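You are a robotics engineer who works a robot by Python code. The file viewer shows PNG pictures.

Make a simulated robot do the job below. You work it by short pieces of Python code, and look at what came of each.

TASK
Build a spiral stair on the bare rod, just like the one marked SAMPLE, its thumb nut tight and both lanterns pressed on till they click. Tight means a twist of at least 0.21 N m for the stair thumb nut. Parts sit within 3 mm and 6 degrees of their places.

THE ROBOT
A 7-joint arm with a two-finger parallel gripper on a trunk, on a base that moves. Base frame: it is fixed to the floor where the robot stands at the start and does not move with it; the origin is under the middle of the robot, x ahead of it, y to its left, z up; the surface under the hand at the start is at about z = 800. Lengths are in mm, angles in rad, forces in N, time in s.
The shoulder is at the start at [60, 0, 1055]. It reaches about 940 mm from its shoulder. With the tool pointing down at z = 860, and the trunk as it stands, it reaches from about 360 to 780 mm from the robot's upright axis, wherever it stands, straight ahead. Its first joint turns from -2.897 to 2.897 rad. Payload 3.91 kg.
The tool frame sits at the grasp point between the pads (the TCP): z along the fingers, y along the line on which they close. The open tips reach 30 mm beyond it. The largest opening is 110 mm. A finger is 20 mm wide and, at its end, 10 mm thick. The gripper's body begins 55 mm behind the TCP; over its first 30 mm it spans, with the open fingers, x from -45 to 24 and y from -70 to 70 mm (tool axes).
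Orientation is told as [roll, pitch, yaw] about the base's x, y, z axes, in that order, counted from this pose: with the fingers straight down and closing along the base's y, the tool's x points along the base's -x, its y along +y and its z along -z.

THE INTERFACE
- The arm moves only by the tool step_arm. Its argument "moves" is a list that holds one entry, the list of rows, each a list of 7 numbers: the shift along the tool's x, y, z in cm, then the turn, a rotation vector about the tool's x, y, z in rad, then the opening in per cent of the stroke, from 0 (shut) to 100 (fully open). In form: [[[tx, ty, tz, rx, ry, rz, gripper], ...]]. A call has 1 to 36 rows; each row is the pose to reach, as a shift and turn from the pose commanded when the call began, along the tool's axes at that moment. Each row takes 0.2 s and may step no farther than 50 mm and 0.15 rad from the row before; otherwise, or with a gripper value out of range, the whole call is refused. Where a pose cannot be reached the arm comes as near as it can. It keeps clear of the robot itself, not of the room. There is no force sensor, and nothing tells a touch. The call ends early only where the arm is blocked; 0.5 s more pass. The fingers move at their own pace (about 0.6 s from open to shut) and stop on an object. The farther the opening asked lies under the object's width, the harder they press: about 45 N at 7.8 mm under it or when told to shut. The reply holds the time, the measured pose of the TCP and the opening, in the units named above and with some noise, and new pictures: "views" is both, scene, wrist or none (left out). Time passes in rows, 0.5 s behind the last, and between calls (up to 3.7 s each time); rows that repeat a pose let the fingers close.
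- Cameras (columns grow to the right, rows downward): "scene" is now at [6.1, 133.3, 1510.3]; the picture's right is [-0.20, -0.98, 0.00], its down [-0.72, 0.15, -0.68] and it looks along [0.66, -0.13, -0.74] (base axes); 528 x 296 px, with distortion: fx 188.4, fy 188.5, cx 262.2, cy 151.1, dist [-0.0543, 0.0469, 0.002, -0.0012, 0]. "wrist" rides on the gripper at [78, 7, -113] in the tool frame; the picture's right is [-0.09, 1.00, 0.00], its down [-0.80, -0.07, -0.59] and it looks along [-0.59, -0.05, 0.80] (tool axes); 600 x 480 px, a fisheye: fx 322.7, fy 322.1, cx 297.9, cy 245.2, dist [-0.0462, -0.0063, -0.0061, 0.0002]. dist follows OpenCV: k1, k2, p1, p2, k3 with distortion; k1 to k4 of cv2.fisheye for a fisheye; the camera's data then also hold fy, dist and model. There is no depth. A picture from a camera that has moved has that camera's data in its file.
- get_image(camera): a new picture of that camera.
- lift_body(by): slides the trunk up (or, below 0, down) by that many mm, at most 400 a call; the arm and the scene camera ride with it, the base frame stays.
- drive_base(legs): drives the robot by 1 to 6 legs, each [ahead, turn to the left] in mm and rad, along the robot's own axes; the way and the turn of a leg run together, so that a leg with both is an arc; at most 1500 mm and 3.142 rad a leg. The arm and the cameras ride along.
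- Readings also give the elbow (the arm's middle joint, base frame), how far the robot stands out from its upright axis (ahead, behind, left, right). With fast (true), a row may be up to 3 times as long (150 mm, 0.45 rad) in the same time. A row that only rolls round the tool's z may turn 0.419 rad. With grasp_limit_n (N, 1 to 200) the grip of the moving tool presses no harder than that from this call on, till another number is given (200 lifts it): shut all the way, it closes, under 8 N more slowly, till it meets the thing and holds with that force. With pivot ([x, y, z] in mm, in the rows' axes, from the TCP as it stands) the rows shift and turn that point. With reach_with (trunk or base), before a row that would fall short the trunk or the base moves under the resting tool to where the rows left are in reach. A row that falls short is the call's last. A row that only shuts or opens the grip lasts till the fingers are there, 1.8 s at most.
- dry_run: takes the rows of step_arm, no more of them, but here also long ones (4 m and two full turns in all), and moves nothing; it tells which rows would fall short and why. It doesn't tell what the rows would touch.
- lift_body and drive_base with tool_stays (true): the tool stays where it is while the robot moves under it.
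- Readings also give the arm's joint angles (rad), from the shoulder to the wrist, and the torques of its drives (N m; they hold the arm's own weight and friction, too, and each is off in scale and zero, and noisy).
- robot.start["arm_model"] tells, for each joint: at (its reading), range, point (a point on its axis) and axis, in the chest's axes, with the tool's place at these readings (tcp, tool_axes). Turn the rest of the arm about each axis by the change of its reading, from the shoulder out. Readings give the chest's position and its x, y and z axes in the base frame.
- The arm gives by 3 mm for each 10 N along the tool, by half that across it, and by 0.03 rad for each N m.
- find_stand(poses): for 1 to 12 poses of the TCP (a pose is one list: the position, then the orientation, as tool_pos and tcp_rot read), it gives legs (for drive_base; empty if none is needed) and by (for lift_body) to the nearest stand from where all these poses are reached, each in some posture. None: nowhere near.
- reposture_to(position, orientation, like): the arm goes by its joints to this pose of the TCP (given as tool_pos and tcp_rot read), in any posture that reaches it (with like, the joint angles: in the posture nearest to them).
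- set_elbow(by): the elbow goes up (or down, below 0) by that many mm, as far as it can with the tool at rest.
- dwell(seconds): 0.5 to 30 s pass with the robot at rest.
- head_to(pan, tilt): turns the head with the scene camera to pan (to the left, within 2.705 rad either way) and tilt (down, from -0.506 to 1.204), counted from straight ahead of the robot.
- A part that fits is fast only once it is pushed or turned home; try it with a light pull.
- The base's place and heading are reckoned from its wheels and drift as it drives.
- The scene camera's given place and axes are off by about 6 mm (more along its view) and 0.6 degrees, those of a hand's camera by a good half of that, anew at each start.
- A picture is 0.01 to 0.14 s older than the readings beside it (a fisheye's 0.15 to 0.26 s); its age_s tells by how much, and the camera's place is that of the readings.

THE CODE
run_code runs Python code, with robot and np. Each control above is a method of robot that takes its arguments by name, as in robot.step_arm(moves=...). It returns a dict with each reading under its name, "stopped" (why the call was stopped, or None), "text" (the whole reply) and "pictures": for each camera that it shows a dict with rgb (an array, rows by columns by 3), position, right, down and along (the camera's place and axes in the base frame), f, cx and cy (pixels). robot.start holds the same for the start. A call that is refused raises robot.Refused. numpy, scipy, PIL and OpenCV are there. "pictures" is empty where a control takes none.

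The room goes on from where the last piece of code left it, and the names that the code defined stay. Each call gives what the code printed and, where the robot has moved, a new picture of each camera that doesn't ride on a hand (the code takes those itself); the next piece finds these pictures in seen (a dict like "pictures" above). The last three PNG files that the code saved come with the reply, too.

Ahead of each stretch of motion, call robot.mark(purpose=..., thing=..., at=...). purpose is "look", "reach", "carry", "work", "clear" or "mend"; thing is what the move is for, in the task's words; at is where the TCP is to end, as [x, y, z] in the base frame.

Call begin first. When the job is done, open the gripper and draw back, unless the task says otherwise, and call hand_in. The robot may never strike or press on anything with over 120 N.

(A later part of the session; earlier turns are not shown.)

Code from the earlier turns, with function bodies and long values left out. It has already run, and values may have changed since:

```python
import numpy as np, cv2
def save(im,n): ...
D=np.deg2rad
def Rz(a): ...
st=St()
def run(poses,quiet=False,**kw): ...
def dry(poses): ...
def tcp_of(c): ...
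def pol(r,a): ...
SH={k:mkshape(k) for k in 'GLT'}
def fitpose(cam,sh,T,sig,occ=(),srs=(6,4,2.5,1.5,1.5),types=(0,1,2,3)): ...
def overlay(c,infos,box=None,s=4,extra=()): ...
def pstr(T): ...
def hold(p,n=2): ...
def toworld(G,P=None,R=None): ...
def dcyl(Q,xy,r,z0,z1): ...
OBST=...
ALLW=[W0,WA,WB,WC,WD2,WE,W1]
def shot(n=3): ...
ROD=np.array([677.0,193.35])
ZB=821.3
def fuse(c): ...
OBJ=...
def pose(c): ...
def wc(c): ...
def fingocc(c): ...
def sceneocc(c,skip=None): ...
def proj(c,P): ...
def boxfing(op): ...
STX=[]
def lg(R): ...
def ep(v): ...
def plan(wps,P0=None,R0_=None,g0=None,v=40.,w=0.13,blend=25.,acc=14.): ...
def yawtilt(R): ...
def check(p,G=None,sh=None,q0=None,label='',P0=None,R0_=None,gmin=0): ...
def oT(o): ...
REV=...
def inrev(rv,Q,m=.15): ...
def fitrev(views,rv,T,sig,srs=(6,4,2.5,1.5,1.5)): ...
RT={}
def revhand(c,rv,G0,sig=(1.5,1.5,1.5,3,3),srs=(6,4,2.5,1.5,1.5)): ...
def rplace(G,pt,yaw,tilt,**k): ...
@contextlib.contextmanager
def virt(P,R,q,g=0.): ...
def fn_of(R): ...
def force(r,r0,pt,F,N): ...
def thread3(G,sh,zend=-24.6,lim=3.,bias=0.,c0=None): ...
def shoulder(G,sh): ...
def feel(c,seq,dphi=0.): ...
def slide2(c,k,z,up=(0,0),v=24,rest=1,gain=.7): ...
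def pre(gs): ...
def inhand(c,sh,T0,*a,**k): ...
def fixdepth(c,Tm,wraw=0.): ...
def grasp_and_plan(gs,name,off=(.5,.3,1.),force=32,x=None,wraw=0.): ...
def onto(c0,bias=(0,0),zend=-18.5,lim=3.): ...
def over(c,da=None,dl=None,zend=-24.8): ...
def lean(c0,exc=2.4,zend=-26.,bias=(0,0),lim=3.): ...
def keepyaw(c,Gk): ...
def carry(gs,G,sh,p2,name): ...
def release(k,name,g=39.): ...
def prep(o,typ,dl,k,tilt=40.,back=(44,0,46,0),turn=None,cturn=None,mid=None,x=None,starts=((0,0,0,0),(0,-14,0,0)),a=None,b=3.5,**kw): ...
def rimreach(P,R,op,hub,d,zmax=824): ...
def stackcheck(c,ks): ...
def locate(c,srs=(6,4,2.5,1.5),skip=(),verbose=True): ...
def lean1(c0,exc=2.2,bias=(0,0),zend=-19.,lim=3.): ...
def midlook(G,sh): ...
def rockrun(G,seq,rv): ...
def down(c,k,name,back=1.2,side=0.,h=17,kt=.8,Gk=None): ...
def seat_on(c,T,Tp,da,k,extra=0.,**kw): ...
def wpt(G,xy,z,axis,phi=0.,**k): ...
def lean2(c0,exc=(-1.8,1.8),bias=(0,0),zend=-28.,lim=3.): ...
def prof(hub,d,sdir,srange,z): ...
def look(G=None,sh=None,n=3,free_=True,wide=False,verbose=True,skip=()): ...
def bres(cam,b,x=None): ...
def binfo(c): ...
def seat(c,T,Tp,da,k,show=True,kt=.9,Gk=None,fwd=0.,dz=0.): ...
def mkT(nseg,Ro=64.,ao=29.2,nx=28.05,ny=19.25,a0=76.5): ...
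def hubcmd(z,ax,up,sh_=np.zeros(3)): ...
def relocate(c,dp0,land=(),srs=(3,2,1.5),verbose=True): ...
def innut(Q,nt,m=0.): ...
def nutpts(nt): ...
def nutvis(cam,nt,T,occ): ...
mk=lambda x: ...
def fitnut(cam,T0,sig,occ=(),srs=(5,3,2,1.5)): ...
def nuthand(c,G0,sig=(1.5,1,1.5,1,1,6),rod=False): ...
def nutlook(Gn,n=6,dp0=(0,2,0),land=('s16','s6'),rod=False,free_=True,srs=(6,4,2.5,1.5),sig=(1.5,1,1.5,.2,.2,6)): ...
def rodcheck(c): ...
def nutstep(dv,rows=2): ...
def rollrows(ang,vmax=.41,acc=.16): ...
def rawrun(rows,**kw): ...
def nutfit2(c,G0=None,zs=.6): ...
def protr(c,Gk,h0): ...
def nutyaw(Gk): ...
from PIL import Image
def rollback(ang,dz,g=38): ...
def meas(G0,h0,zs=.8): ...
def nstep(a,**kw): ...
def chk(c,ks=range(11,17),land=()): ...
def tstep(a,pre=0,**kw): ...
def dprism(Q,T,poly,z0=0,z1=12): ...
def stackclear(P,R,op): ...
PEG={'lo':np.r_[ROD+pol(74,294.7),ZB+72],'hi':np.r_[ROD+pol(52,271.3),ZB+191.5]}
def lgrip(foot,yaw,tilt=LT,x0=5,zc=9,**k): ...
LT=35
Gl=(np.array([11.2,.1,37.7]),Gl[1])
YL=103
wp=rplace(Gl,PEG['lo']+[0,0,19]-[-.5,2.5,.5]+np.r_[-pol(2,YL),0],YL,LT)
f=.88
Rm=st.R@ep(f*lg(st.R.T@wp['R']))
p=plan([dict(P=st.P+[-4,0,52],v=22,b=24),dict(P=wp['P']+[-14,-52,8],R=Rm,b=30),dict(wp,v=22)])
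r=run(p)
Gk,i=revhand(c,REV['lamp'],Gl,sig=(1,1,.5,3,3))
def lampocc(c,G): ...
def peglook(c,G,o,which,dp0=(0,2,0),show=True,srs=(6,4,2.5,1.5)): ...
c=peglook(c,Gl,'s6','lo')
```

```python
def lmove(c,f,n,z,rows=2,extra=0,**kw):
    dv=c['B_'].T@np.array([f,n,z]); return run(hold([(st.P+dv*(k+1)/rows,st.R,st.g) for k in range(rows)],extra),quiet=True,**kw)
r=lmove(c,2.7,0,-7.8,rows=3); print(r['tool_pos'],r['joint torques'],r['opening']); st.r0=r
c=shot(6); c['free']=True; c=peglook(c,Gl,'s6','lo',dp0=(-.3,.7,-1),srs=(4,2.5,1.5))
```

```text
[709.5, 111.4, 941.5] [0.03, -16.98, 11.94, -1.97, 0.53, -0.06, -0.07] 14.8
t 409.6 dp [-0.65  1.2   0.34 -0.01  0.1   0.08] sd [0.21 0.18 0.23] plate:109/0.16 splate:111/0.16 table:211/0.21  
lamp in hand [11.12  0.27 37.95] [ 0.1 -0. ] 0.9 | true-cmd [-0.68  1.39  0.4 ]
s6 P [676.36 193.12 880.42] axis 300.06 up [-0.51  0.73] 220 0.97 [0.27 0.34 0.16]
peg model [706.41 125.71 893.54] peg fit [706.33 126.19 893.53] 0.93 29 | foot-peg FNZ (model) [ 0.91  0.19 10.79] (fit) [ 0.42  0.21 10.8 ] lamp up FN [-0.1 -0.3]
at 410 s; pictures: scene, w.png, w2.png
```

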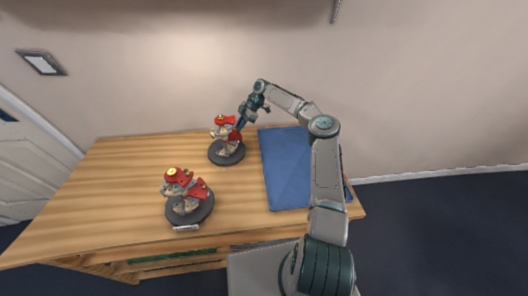

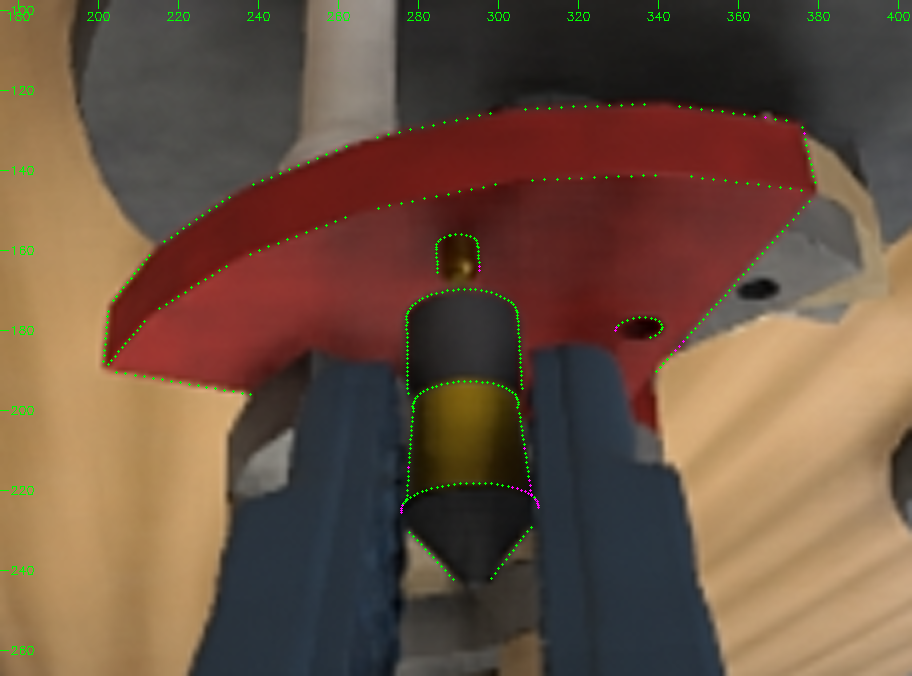

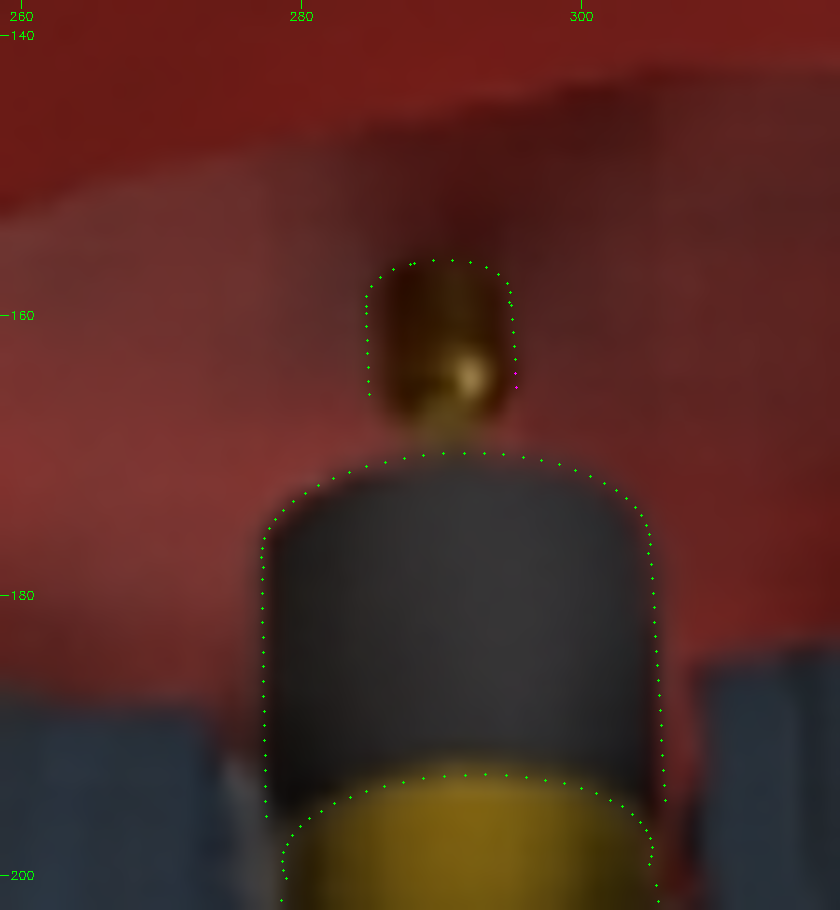

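```python
def peglook2(c,G,o,dp0,off):
    """peg hidden: use the landing's outline and the peg's known offset from the model"""
    Gk,i=revhand(c,REV['lamp'],G,sig=(1,.7,1,4,4)); c['lamp']=Gk; c['held']=None
    relocate(c,dp0,(),srs=(4,2.5,1.5),verbose=False); P,R=pose(c); cam=wc(c); lo=lampocc(c,Gk)
    T0=st.Tl; Tl,il=fitpose(cam,SH[OBJ[o]['sh']],T0,[1,1,1,1.,1.,1.],sceneocc(c,o)+[lo],srs=(4,3,2,1.5))
    pm=Tl[0]+Tl[1]@np.r_[SH[OBJ[o]['sh']]['lamp'],12]+off; Tw=toworld(Gk,P,R); F,N=fn_of(R); B=np.array([F,N,[0,0,1.]]); c['B_']=B; c['Tw']=Tw; c['pm']=pm; c['Tl']=Tl
    r=st.last; fo=force(r,st.r0,Tw[0],F,N)
    print('t',r['t'],'lamp in hand',Gk[0].round(2),'tilt',np.rad2deg(lg(Gl[1].T@Gk[1])).round(1),i['inl'],'| true-cmd',(P-st.P).round(2),'op',r['opening'])
    print('  ',o,pstr(Tl),il['inl'],'| foot-peg FNZ',(B@(Tw[0]-pm)).round(2),'lamp up',np.rad2deg(B[:2]@Tw[1][:,2]).round(1),'force',fo[0],r['joint torques'])
    uv=proj(cam,pm[None])[0].astype(int); a=np.linspace(0,2*np.pi,30); ring=proj(cam,pm+7*np.c_[np.cos(a),np.sin(a),0*a]@Tl[1].T)
    save(overlay(c,[i],box=(uv[0]-45,uv[1]-30,uv[0]+45,uv[1]+90),s=9,extra=ring),'w.png'); return c
st.Tl=c['Tl']; st.off=c['peg'][0]-c['pm']; st.off[2]=0
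r=lmove(c,-.2,-.1,-6.0,rows=3)
c=shot(6); c['free']=False; c=peglook2(c,Gl,'s6',(-.5,1,0),st.off)
```

```text
t 410.4 lamp in hand [10.95  0.26 38.41] tilt [0.1 0.3 0. ] 0.9 | true-cmd [-1.17  1.17  0.68] op 14.8
   s6 P [676.38 193.12 880.44] axis 300.01 up [-0.59  0.68] 0.96 | foot-peg FNZ [0.57 0.57 4.8 ] lamp up [ 0.2 -0.4] force [ 0.2 -0.3  2.7] [0.16, -16.02, 10.29, -1.7, 0.36, -0.07, -0.15]
at 410 s; pictures: scene, w.png
```

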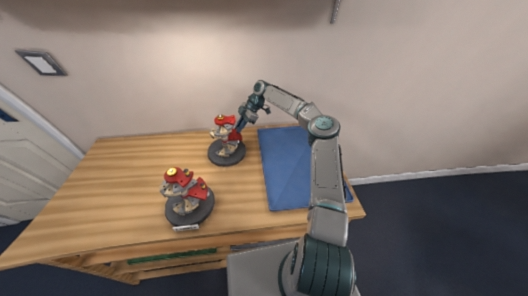

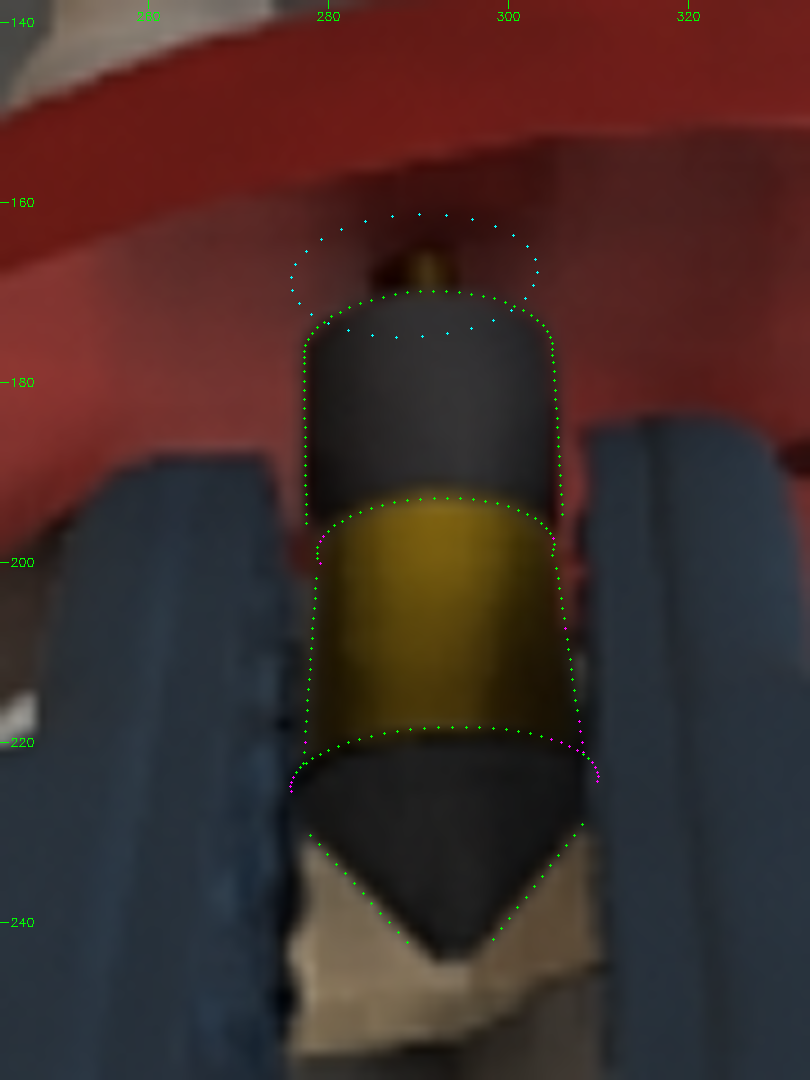

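```python
robot.mark(purpose='work',thing='lantern',at=list((st.P-[0,0,10]).round(1)))
r=lmove(c,-.3,-.5,-4.8,rows=3)
c=shot(6); c['free']=False; c=peglook2(c,Gl,'s6',(-.5,1,0),st.off)
```

```text
t 411.4 lamp in hand [10.52  0.23 38.15] tilt [ 0.5 -1.8 -0. ] 0.88 | true-cmd [-1.27  1.57  2.97] op 14.8
   s6 P [676.54 193.14 880.34] axis 299.94 up [-0.52  0.83] 0.99 | foot-peg FNZ [1.02 0.14 2.76] lamp up [-2.2 -0.4] force [1.5 0.1 0.9] [0.8, -17.66, 10.5, -2.24, 0.12, -0.23, -0.04]
at 411 s; pictures: scene, w.png
```

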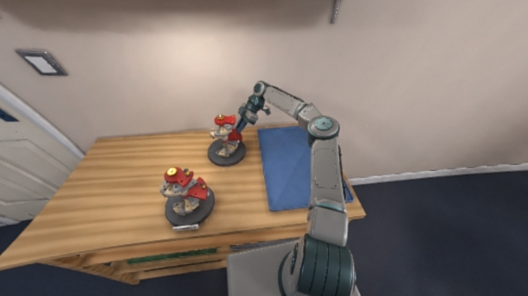

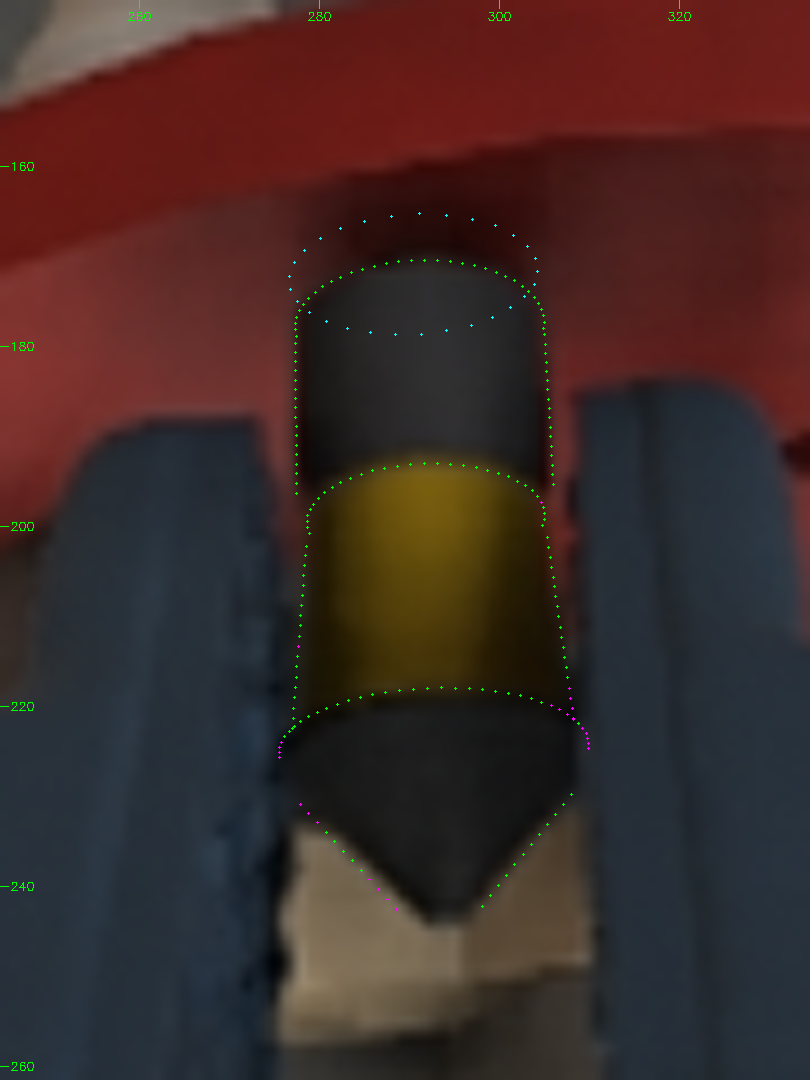

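```python
r=lmove(c,.7,0,-4.0,rows=2,grasp_limit_n=200)
c=shot(6); c['free']=False; c=peglook2(c,Gl,'s6',(-1,1.3,3),st.off)
```

```text
t 412.2 lamp in hand [10.21  0.19 38.27] tilt [ 0.7 -2.7 -0. ] 0.95 | true-cmd [-1.1   1.43  3.04] op 14.9
   s6 P [676.46 193.   880.43] axis 300.04 up [-0.55  0.77] 0.98 | foot-peg FNZ [ 1.87  0.02 -1.16] lamp up [-3.  -0.3] force [ 1.3 -0.2  8.1] [0.39, -14.38, 6.88, -2.0, -0.38, 0.24, -0.12]
at 412 s; pictures: scene, w.png
```

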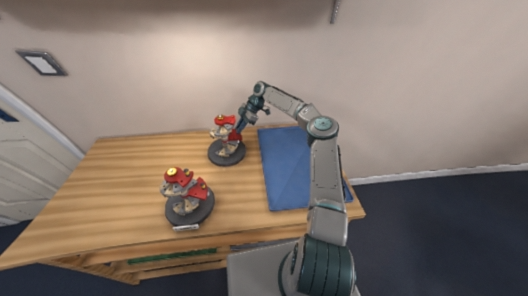

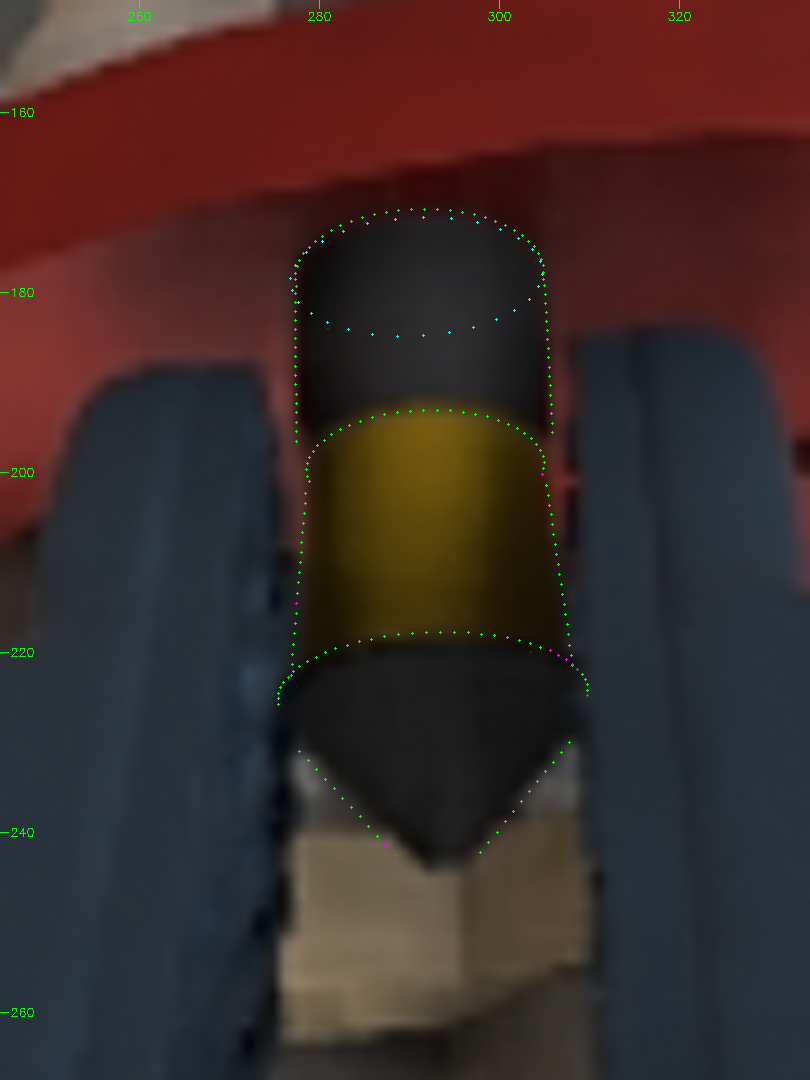

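```python
r=lmove(c,0,0,-5.0,rows=2)
c=shot(6); c['free']=False; c=peglook2(c,Gl,'s6',(-1,1.3,5),st.off)
```

```text
t 412.8 lamp in hand [10.17  0.16 38.37] tilt [ 0.5 -2.7  0. ] 0.9 | true-cmd [-1.17  1.33  7.91] op 14.9
   s6 P [676.43 193.   880.44] axis 300.06 up [-0.55  0.69] 0.98 | foot-peg FNZ [ 2.01 -0.02 -1.21] lamp up [-3.1  0.1] force [ 1.9 -1.3 17.9] [0.47, -10.43, 1.26, -1.33, -1.14, 0.54, -0.17]
at 413 s; pictures: scene, w.png
```

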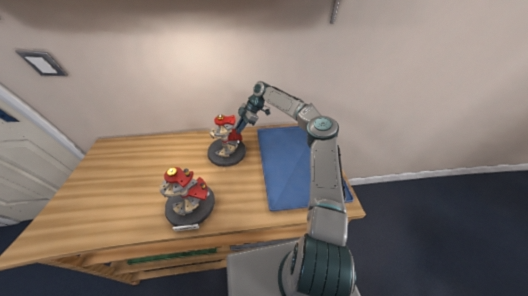

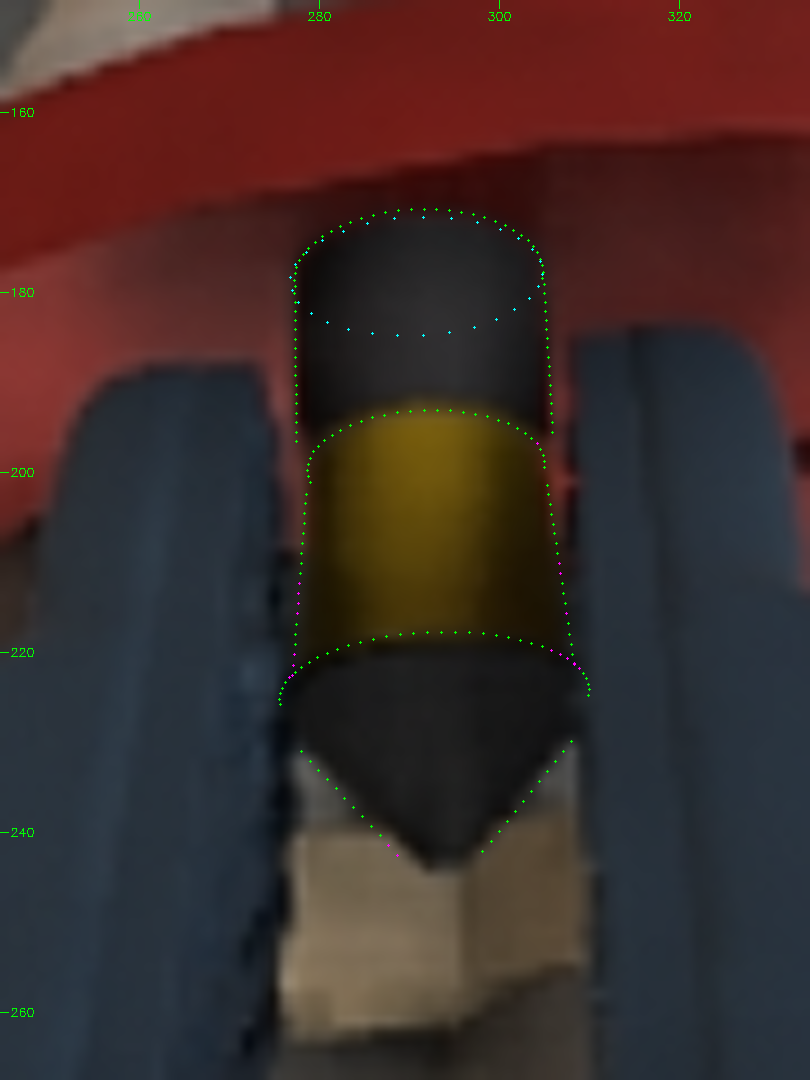

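```python
r=lmove(c,0,0,10.3,rows=3)
c=shot(6); c['free']=False; c=peglook2(c,Gl,'s6',(-1,1.3,-2),st.off)
```

```text
t 413.6 lamp in hand [10.28  0.19 38.35] tilt [ 0.4 -2.4  0. ] 0.92 | true-cmd [-1.08  1.57 -2.06] op 14.9
   s6 P [676.49 192.97 880.45] axis 299.98 up [-0.54  0.91] 0.97 | foot-peg FNZ [ 1.95 -0.02 -1.26] lamp up [-2.5 -0.2] force [ 0.3  0.1 -0.6] [0.04, -17.85, 11.72, -2.18, 0.51, -0.08, -0.04]
at 414 s; pictures: scene, w.png
```

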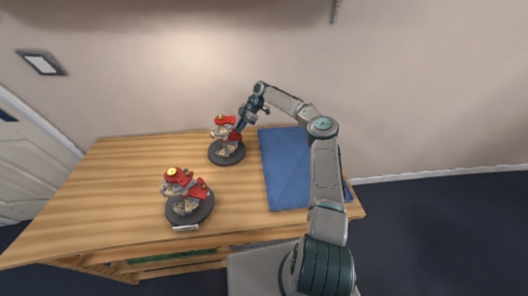

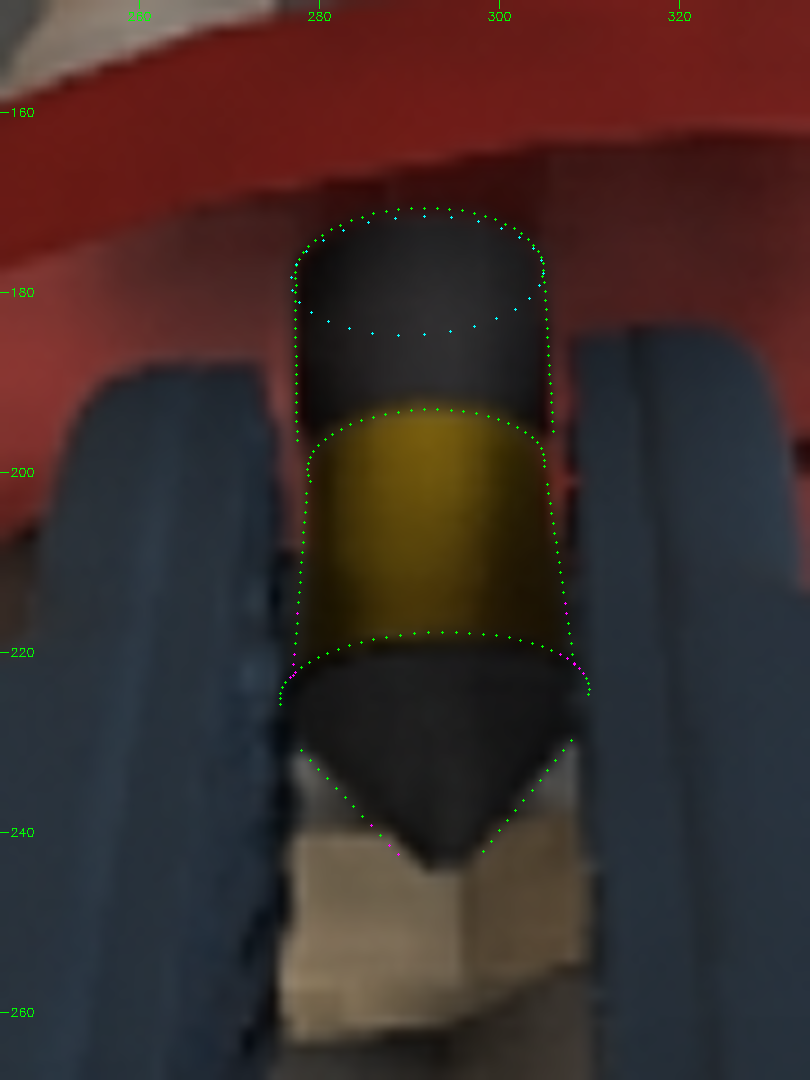

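```python
r=lmove(c,0,0,2.2,rows=2)
c=shot(6); c['free']=False; c=peglook2(c,Gl,'s6',(-1,1.3,-2),st.off)
```

```text
t 414.4 lamp in hand [10.45  0.21 38.08] tilt [ 0.5 -2.4  0. ] 0.89 | true-cmd [-0.9   1.95 -2.06] op 14.9
   s6 P [676.33 193.02 880.58] axis 300.05 up [-0.51  0.65] 0.98 | foot-peg FNZ [ 1.88 -0.33  1.21] lamp up [-2.4 -0.3] force [0.  0.2 0.4] [-0.06, -16.92, 11.71, -2.12, 0.5, 0.02, -0.11]
at 414 s; pictures: scene, w.png
```

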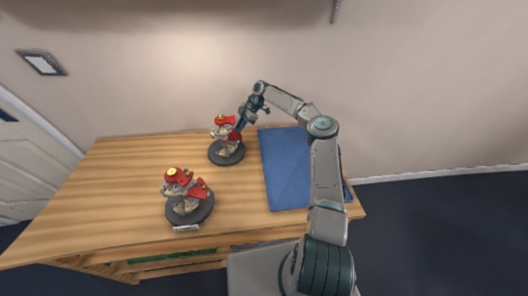

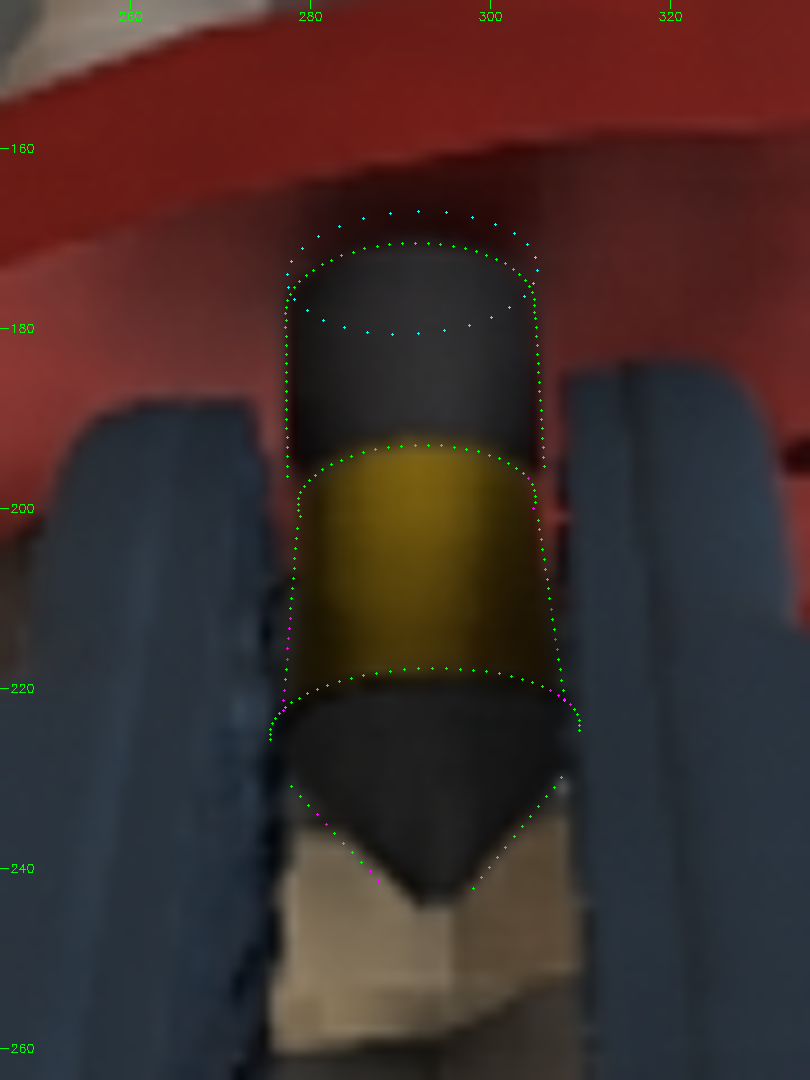

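```python
robot.mark(purpose='work',thing='lantern',at=list((st.P-[0,0,4]).round(1)))
r=lmove(c,.3,.2,-19.0,rows=5)
c=shot(6); c['free']=False; c=peglook2(c,Gl,'s6',(-1,1.3,12),st.off)
```

```text
t 415.6 lamp in hand [10.33  0.2  38.35] tilt [ 0.3 -2.2  0. ] 0.92 | true-cmd [-0.89  0.97 14.42] op 14.9
   s6 P [676.43 192.83 880.54] axis 300.10 up [-0.58  0.65] 0.98 | foot-peg FNZ [ 2.09 -0.04 -1.3 ] lamp up [-2.8  0.3] force [ 2.1 -3.1 27.9] [0.25, -6.46, -4.32, -0.33, -2.13, 1.07, -0.17]
at 416 s; pictures: scene, w.png
```

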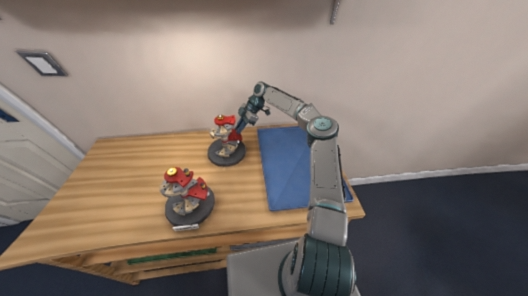

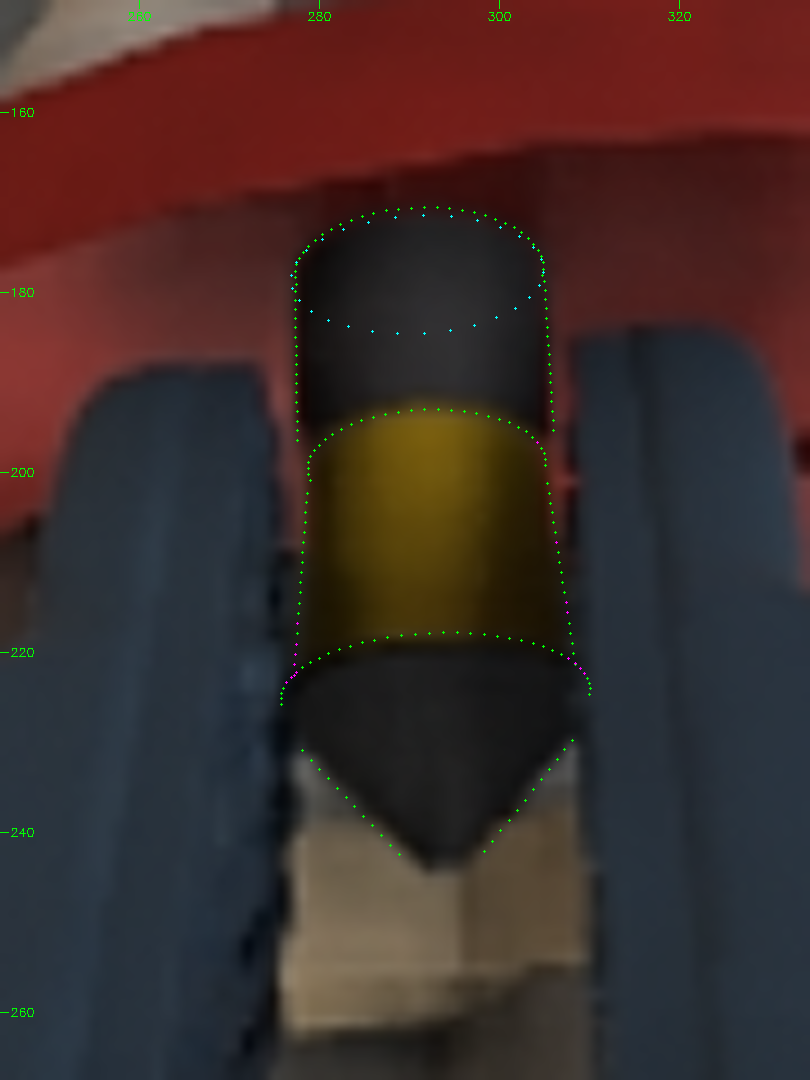

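```python
for cc in ALLW[-10:]:
    if 'dp' in cc:
        l=[x for x in st.log if x[1]['t']==cc['t']][-1]; P,R=pose(cc)
        print(cc['t'],'cmd',cc['cmd'][0].round(1),'meas-cmd',(cc['tcp']-cc['cmd'][0]).round(1),'fuse-cmd',(fuse(cc)[0]-cc['cmd'][0]).round(1),'true',P.round(2),'rot',np.rad2deg(lg(R@cc['cmd'][1].T)).round(2),l[1]['joint angles'],l[1]['joint torques'],l[1]['chest position'])
g_=robot.get_image(camera='wrist'); print(g_['text'][:600]); print({k:v for k,v in g_['pictures']['wrist'].items() if k!='rgb'})
Image.fromarray(np.hstack([x['rgb'][135:255,255:330] for x in ALLW[-7:]])).resize((75*7*3,360),Image.BICUBIC).save('w.png')
```

```text
404.3 cmd [ 461.1 -255.9  841.8] meas-cmd [0.3 1.1 0.4] fuse-cmd [-0.2  1.1  0.1] true [ 460.86 -254.85  841.9 ] rot [ 0.07 -0.08 -0.17] [1.386, 0.817, 0.733, 2.196, -0.812, -0.04, -0.288] [0.22, -11.06, 6.8, -3.1, -0.03, -0.6, -0.11] [0.3, -0.4, 1055.5]
408.6 cmd [710.3 109.6 949. ] meas-cmd [ 0.2 -0.4  0.4] fuse-cmd [ 0.  -0.1  0.3] true [710.02 110.22 948.2 ] rot [-0.06  0.27 -0.1 ] [0.48, 1.384, 1.405, 0.988, -0.712, 1.382, -1.379] [0.31, -17.26, 11.49, -1.97, 0.47, -0.19, -0.03] [0.1, -0.3, 1054.1]
409.6 cmd [709.7 112.2 941.2] meas-cmd [-0.2 -0.8  0.3] fuse-cmd [-0.   0.2  0.1] true [708.99 113.63 941.59] rot [-0.01  0.23 -0.12] [0.485, 1.41, 1.428, 1.004, -0.749, 1.374, -1.365] [0.03, -16.98, 11.94, -1.97, 0.53, -0.06, -0.07] [0.9, 0.5, 1056.0]
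410.4 cmd [709.8 112.1 935.2] meas-cmd [-0.1  0.   0.6] fuse-cmd [-0.4  0.6  0.8] true [708.64 113.24 935.87] rot [ 0.01  0.23 -0.11] [0.485, 1.417, 1.422, 1.004, -0.75, 1.367, -1.37] [0.16, -16.02, 10.29, -1.7, 0.36, -0.07, -0.15] [0.8, 0.5, 1056.0]
411.4 cmd [710.4 111.9 930.4] meas-cmd [-0.5  1.1 -0.5] fuse-cmd [-0.3  0.9 -0.3] true [709.1  113.46 933.36] rot [ 0.23  0.29 -0.16] [0.482, 1.424, 1.419, 1.0, -0.75, 1.363, -1.375] [0.8, -17.66, 10.5, -2.24, 0.12, -0.23, -0.04] [0.9, 0.6, 1055.8]
412.2 cmd [710.2 112.6 926.4] meas-cmd [-0.4  0.5  3. ] fuse-cmd [-0.3  0.3  2.8] true [709.12 114.   929.43] rot [0.09 0.16 0.36] [0.478, 1.426, 1.417, 0.993, -0.75, 1.368, -1.386] [0.39, -14.38, 6.88, -2.0, -0.38, 0.24, -0.12] [-1.2, 0.6, 1056.5]
412.8 cmd [710.2 112.6 921.4] meas-cmd [-0.7 -0.4  9.7] fuse-cmd [-0.2  0.3  7.5] true [709.04 113.9  929.3 ] rot [0.3  0.09 0.34] [0.478, 1.428, 1.417, 0.991, -0.747, 1.365, -1.389] [0.47, -10.43, 1.26, -1.33, -1.14, 0.54, -0.17] [-1.7, -0.2, 1055.9]
413.6 cmd [710.2 112.6 931.7] meas-cmd [-0.6 -0.1 -0.4] fuse-cmd [-0.3  0.3 -0.6] true [709.13 114.15 929.63] rot [-0.05  0.24  0.31] [0.476, 1.422, 1.412, 0.995, -0.747, 1.368, -1.384] [0.04, -17.85, 11.72, -2.18, 0.51, -0.08, -0.04] [-0.2, -0.1, 1055.4]
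414.4 cmd [710.2 112.6 933.9] meas-cmd [0.2 0.  0.6] fuse-cmd [0.2 0.2 0.4] true [709.31 114.52 931.83] rot [-0.12  0.2   0.36] [0.476, 1.417, 1.414, 0.993, -0.744, 1.37, -1.384] [-0.06, -16.92, 11.71, -2.12, 0.5, 0.02, -0.11] [-0.2, -0.2, 1055.8]
415.6 cmd [709.9 112.8 914.9] meas-cmd [ 1.  -0.7 14.6] fuse-cmd [-0.1 -0.3 12.1] true [709.05 113.79 929.31] rot [0.59 0.01 0.41] [0.478, 1.429, 1.41, 0.99, -0.737, 1.36, -1.398] [0.25, -6.46, -4.32, -0.33, -2.13, 1.07, -0.17] [-0.8, 0.2, 1057.1]
taken
{'position': array([730.6, -16.5, 973.8]), 'right': array([-0.9866, -0.1588,  0.037 ]), 'down': array([-0.0113,  0.2927,  0.9561]), 'along': array([-0.1627,  0.9429, -0.2905]), 'f': 322.7, 'cx': 297.9, 'cy': 245.2, 'fy': 322.1, 'dist': array([-0.0462, -0.0063, -0.0061,  0.0002]), 'model': 'fisheye', 'age_s': 0.165}
at 416 s; pictures: w.png
```

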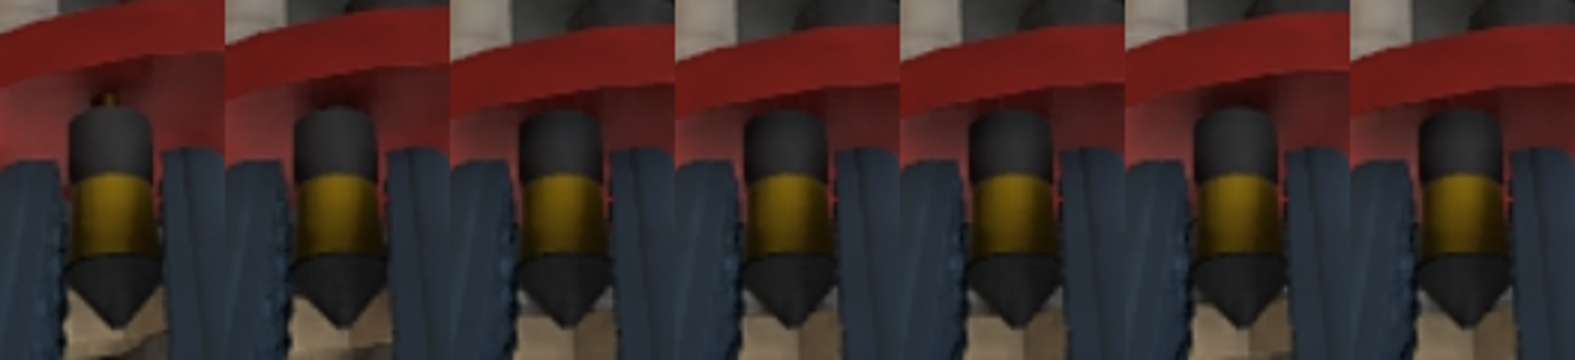

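```python
dz=932.0-st.P[2]
r=run(hold([(st.P+[0,0,dz*f],st.R,st.g) for f in (.3,.6,.82,.94,1)],1),quiet=True); print(r['tool_pos'],st.P.round(1),r['joint angles'])
c=shot(6); c['free']=False; c=peglook2(c,Gl,'s6',(-1,1.3,-1),st.off); print(pose(c)[0])
```

```text
[710.4, 114.6, 929.9] [709.9 112.8 932. ] [0.478, 1.414, 1.401, 1.002, -0.738, 1.36, -1.386]
t 416.9 lamp in hand [10.65  0.24 38.18] tilt [ 0.1 -1.2  0. ] 0.9 | true-cmd [-0.91  1.88 -2.45] op 14.9
   s6 P [676.52 193.21 880.48] axis 299.87 up [-0.55  0.69] 0.98 | foot-peg FNZ [ 1.8  -0.16 -1.25] lamp up [-1.  0.] force [-0.3  1.2 -3.6] [-0.22, -18.97, 13.64, -2.35, 0.89, -0.49, -0.02]
[709.03342437 114.6981322  929.55243419]
at 417 s; pictures: scene, w.png
```

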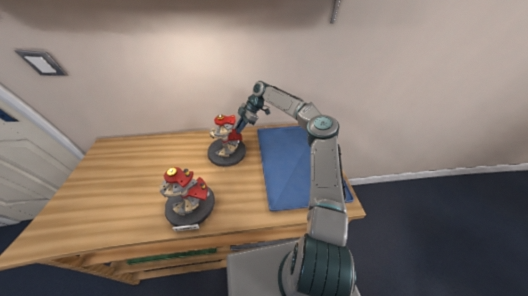

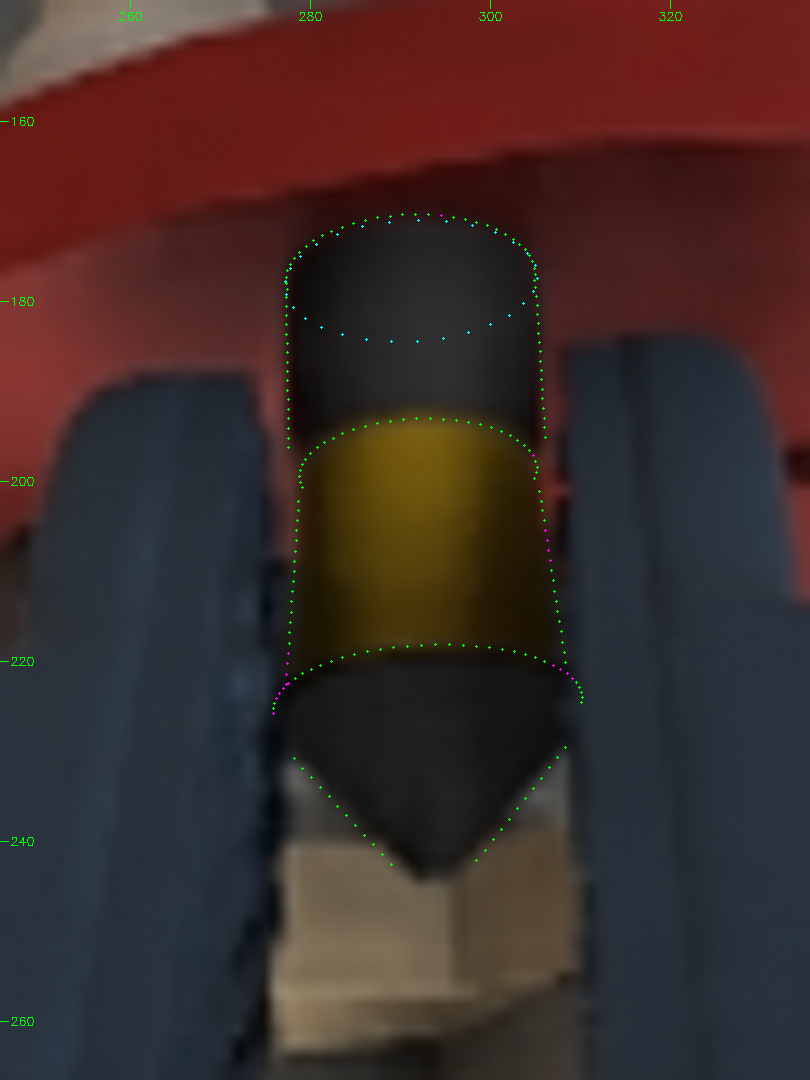

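```python
c=shot(6); c['free']=False; c=peglook2(c,Gl,'s6',(-1,1.3,-1),st.off); print(pose(c)[0], tcp_of(c)[0])
Image.fromarray(np.hstack([x['rgb'][135:255,255:330] for x in ALLW[-4:]])).resize((75*4*5,600),Image.BICUBIC).save('w.png')
```

```text
t 416.9 lamp in hand [10.63  0.24 38.2 ] tilt [ 0.1 -1.2  0. ] 0.89 | true-cmd [-0.91  1.87 -2.42] op 14.9
   s6 P [676.53 193.22 880.5 ] axis 299.86 up [-0.55  0.67] 0.98 | foot-peg FNZ [ 1.81 -0.17 -1.25] lamp up [-1.  0.] force [-0.3  1.2 -3.6] [-0.22, -18.97, 13.64, -2.35, 0.89, -0.49, -0.02]
[709.03888555 114.68950908 929.57635435] [710.65729182 114.58433984 930.41410406]
at 417 s; pictures: w.png
```

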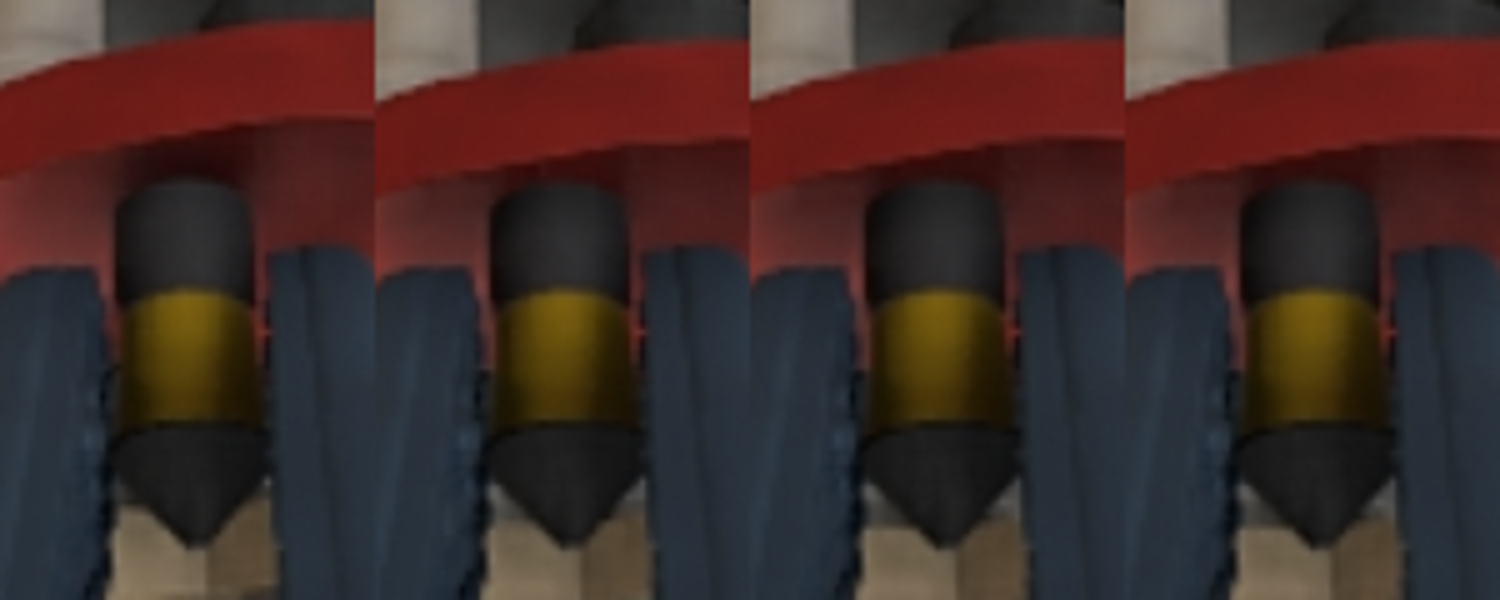

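```python
LA=np.r_[c['pm'][:2],893.4]; STX.append((LA[:2],8.3,893,930))
Bp=RT['lampB'][0]+[1.2,1.2,0]; OBST['post']=[(Bp[:2],8,800,841)]
for YB in (30,45,60):
    wB=lgrip(Bp,YB,LT); hov=dict(P=wB['P']+np.r_[-pol(10,YB),46],R=wB['R'],g=33)
    F,N=fn_of(st.R)
    p=plan([dict(P=st.P-32*F+[0,0,26],g=30,v=20,b=18),hov],g0=30); q=check(p,label='to B %d'%YB)
    with virt(p[-1][0],p[-1][1],q,33):
        p2=plan([dict(wB,g=30)]); q2=check(p2,label=' down')
    with virt(wB['P'],wB['R'],q2,0):
        wp=lgrip(PEG['hi']+[0,0,18],YB,LT); p3=plan([dict(P=wB['P']+[0,0,40],v=25),dict(P=wp['P']+np.r_[-pol(70,65),12],R=wp['R'],b=35),dict(wp,v=25)]); q3=check(p3,label=' carry',gmin=16)
    w=lgrip(PEG['hi'],YB,LT); print(stackclear(w['P'],w['R'],34))
```

```text
to B 30 16 rows; end q [ 1.65  1.08  1.18  2.03 -0.84  0.49 -0.63] max step 0.18 ik err 0.5 limit margin 0.53 (j4) {'arm-wall': (44, 1), 'wrist-wall': (59, 1), 'hand-wall': (51, 1)}
     fing-stack 3 7 11 20 39 65 94 . . . . . . . . .
     fing-post . . . . . . . . . . . 76 40 20 18 19
     body-stack 18 25 39 53 72 . . . . . . . . . . .
 down 4 rows; end q [ 1.57  1.13  1.07  2.01 -0.91  0.39 -0.61] max step 0.04 ik err 0.1 limit margin 0.54 (j4) {}
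     fing-post 17 9 9 9
     fing-tray 28 10 -7 -11
 carry 17 rows; end q [ 0.56  0.65  1.03  1.69 -0.72  0.55  0.19] max step 0.10 ik err 0.3 limit margin 0.47 (j4) {}
     fing-stack . . . . . . . . . . . 68 47 34 22 18 17
     fing-post 0 0 1 21 51 89 . . . . . . . . . . .
     fing-tray -11 -1 19 38 57 76 95 . . . . . . . . . .
{('fing', 's14'): 31.6, ('fing', 's15'): 17.6, ('fing', 's16'): 5.6, ('fing', 'nut'): 6.7, ('body', 'nut'): 78.3}
to B 45 16 rows; end q [ 1.65  1.23  1.28  1.9  -0.81  0.75 -0.93] max step 0.16 ik err 0.4 limit margin 0.59 (j6) {'arm-wall': (44, 1), 'wrist-wall': (59, 1), 'hand-wall': (51, 1)}
     fing-stack 3 7 11 20 39 65 94 . . . . . . . . .
     fing-post . . . . . . . . . . . 78 43 22 19 20
     body-stack 18 25 39 53 73 . . . . . . . . . . .
 down 4 rows; end q [ 1.6   1.28  1.2   1.89 -0.87  0.68 -0.92] max step 0.03 ik err 0.0 limit margin 0.66 (j4) {}
     fing-post 17 9 9 9
     fing-tray 28 10 -7 -11
 carry 17 rows; end q [ 0.67  0.81  1.23  1.62 -0.71  0.68 -0.14] max step 0.09 ik err 0.3 limit margin 0.58 (j4) {}
     fing-stack . . . . . . . . . . . 71 49 37 22 18 17
     fing-post 0 0 1 22 55 92 . . . . . . . . . . .
     fing-tray -11 -1 19 38 57 76 95 . . . . . . . . . .
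{('fing', 's14'): 32.0, ('fing', 's15'): 17.6, ('fing', 's16'): 5.6, ('fing', 'nut'): 10.5, ('body', 'nut'): 84.7}
to B 60 16 rows; end q [ 1.6   1.32  1.34  1.76 -0.78  0.99 -1.19] max step 0.15 ik err 0.3 limit margin 0.58 (j6) {'arm-wall': (44, 1), 'wrist-wall': (59, 1), 'hand-wall': (51, 2)}
     fing-stack 3 7 11 20 39 65 93 . . . . . . . . .
     fing-post . . . . . . . . . . . 75 43 23 20 20
     body-stack 18 25 39 54 73 . . . . . . . . . . .
 down 4 rows; end q [ 1.56  1.38  1.27  1.77 -0.83  0.92 -1.19] max step 0.03 ik err 0.0 limit margin 0.68 (j2) {}
     fing-post 17 9 9 9
     fing-tray 28 10 -7 -11
 carry 17 rows; end q [ 0.69  0.96  1.35  1.52 -0.68  0.85 -0.46] max step 0.08 ik err 0.2 limit margin 0.69 (j2) {}
     fing-stack . . . . . . . . . . . 75 53 39 24 18 17
     fing-post 0 0 1 23 57 96 . . . . . . . . . . .
     fing-tray -11 -1 19 38 57 76 95 . . . . . . . . . .
{('fing', 's14'): 33.2, ('fing', 's15'): 17.6, ('fing', 's16'): 5.6, ('fing', 'nut'): 17.2, ('body', 'nut'): 89.6}
at 417 s; pictures: none, as the robot has not moved
```

```python
YB=50
wB=lgrip(Bp,YB,LT); hov=dict(P=wB['P']+np.r_[-pol(10,YB),46],R=wB['R'],g=33)
p=plan([dict(P=st.P-34*F+[0,0,26],g=30,v=20,b=16),hov],g0=30); q=check(p,label='to B')
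print([round(float(dcyl(boxfing(33)@R.T+P,LA[:2],8.3,893,930).min()),1) for P,R,g in p[:6]])
robot.mark(purpose='clear',thing='lantern',at=list(st.P.round(1)))
r=run([(st.P,st.R,30)],quiet=True); cR=shot(6); print(r['opening'],r['tool_pos'],r['joint torques'])
Image.fromarray(cR['rgb']).crop((200,100,400,300)).resize((1000,1000),Image.BICUBIC).save('w2.png')
robot.mark(purpose='reach',thing='lantern',at=list(wB['P'].round(1)))
r=run(p)
c=shot(4); c['free']=True
Image.fromarray(c['rgb']).resize((1200,960),Image.BICUBIC).save('w.png')
```

```text
to B 16 rows; end q [ 1.63  1.26  1.3   1.86 -0.79  0.83 -1.02] max step 0.16 ik err 0.4 limit margin 0.58 (j6) {'arm-wall': (43, 2), 'wrist-wall': (58, 2), 'hand-wall': (50, 2)}
     fing-stack 3 7 11 21 39 65 94 . . . . . . . . .
     fing-post . . . . . . . . . . . 78 45 22 19 20
     body-stack 18 25 39 54 73 . . . . . . . . . . .
[7.3, 8.8, 19.3, 32.5, 60.8, 95.4]
32.5 [710.5, 112.8, 931.9] [-0.17, -16.83, 11.35, -1.88, 0.49, -0.04, -0.09]
t 421.4 pos [ 485.8 -266.1  887.7] err [ 2.4 -0.   1.1] rot err [-0.1  -0.04  0.41] open 35.3 stopped None
   q [1.637, 1.274, 1.316, 1.855, -0.81, 0.85, -1.012] tau [0.03, -12.99, 13.56, -2.31, 0.36, -0.22, -0.12] chest [-1.1, -0.1, 1055.6]
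at 421 s; pictures: scene, w2.png, w.png
```

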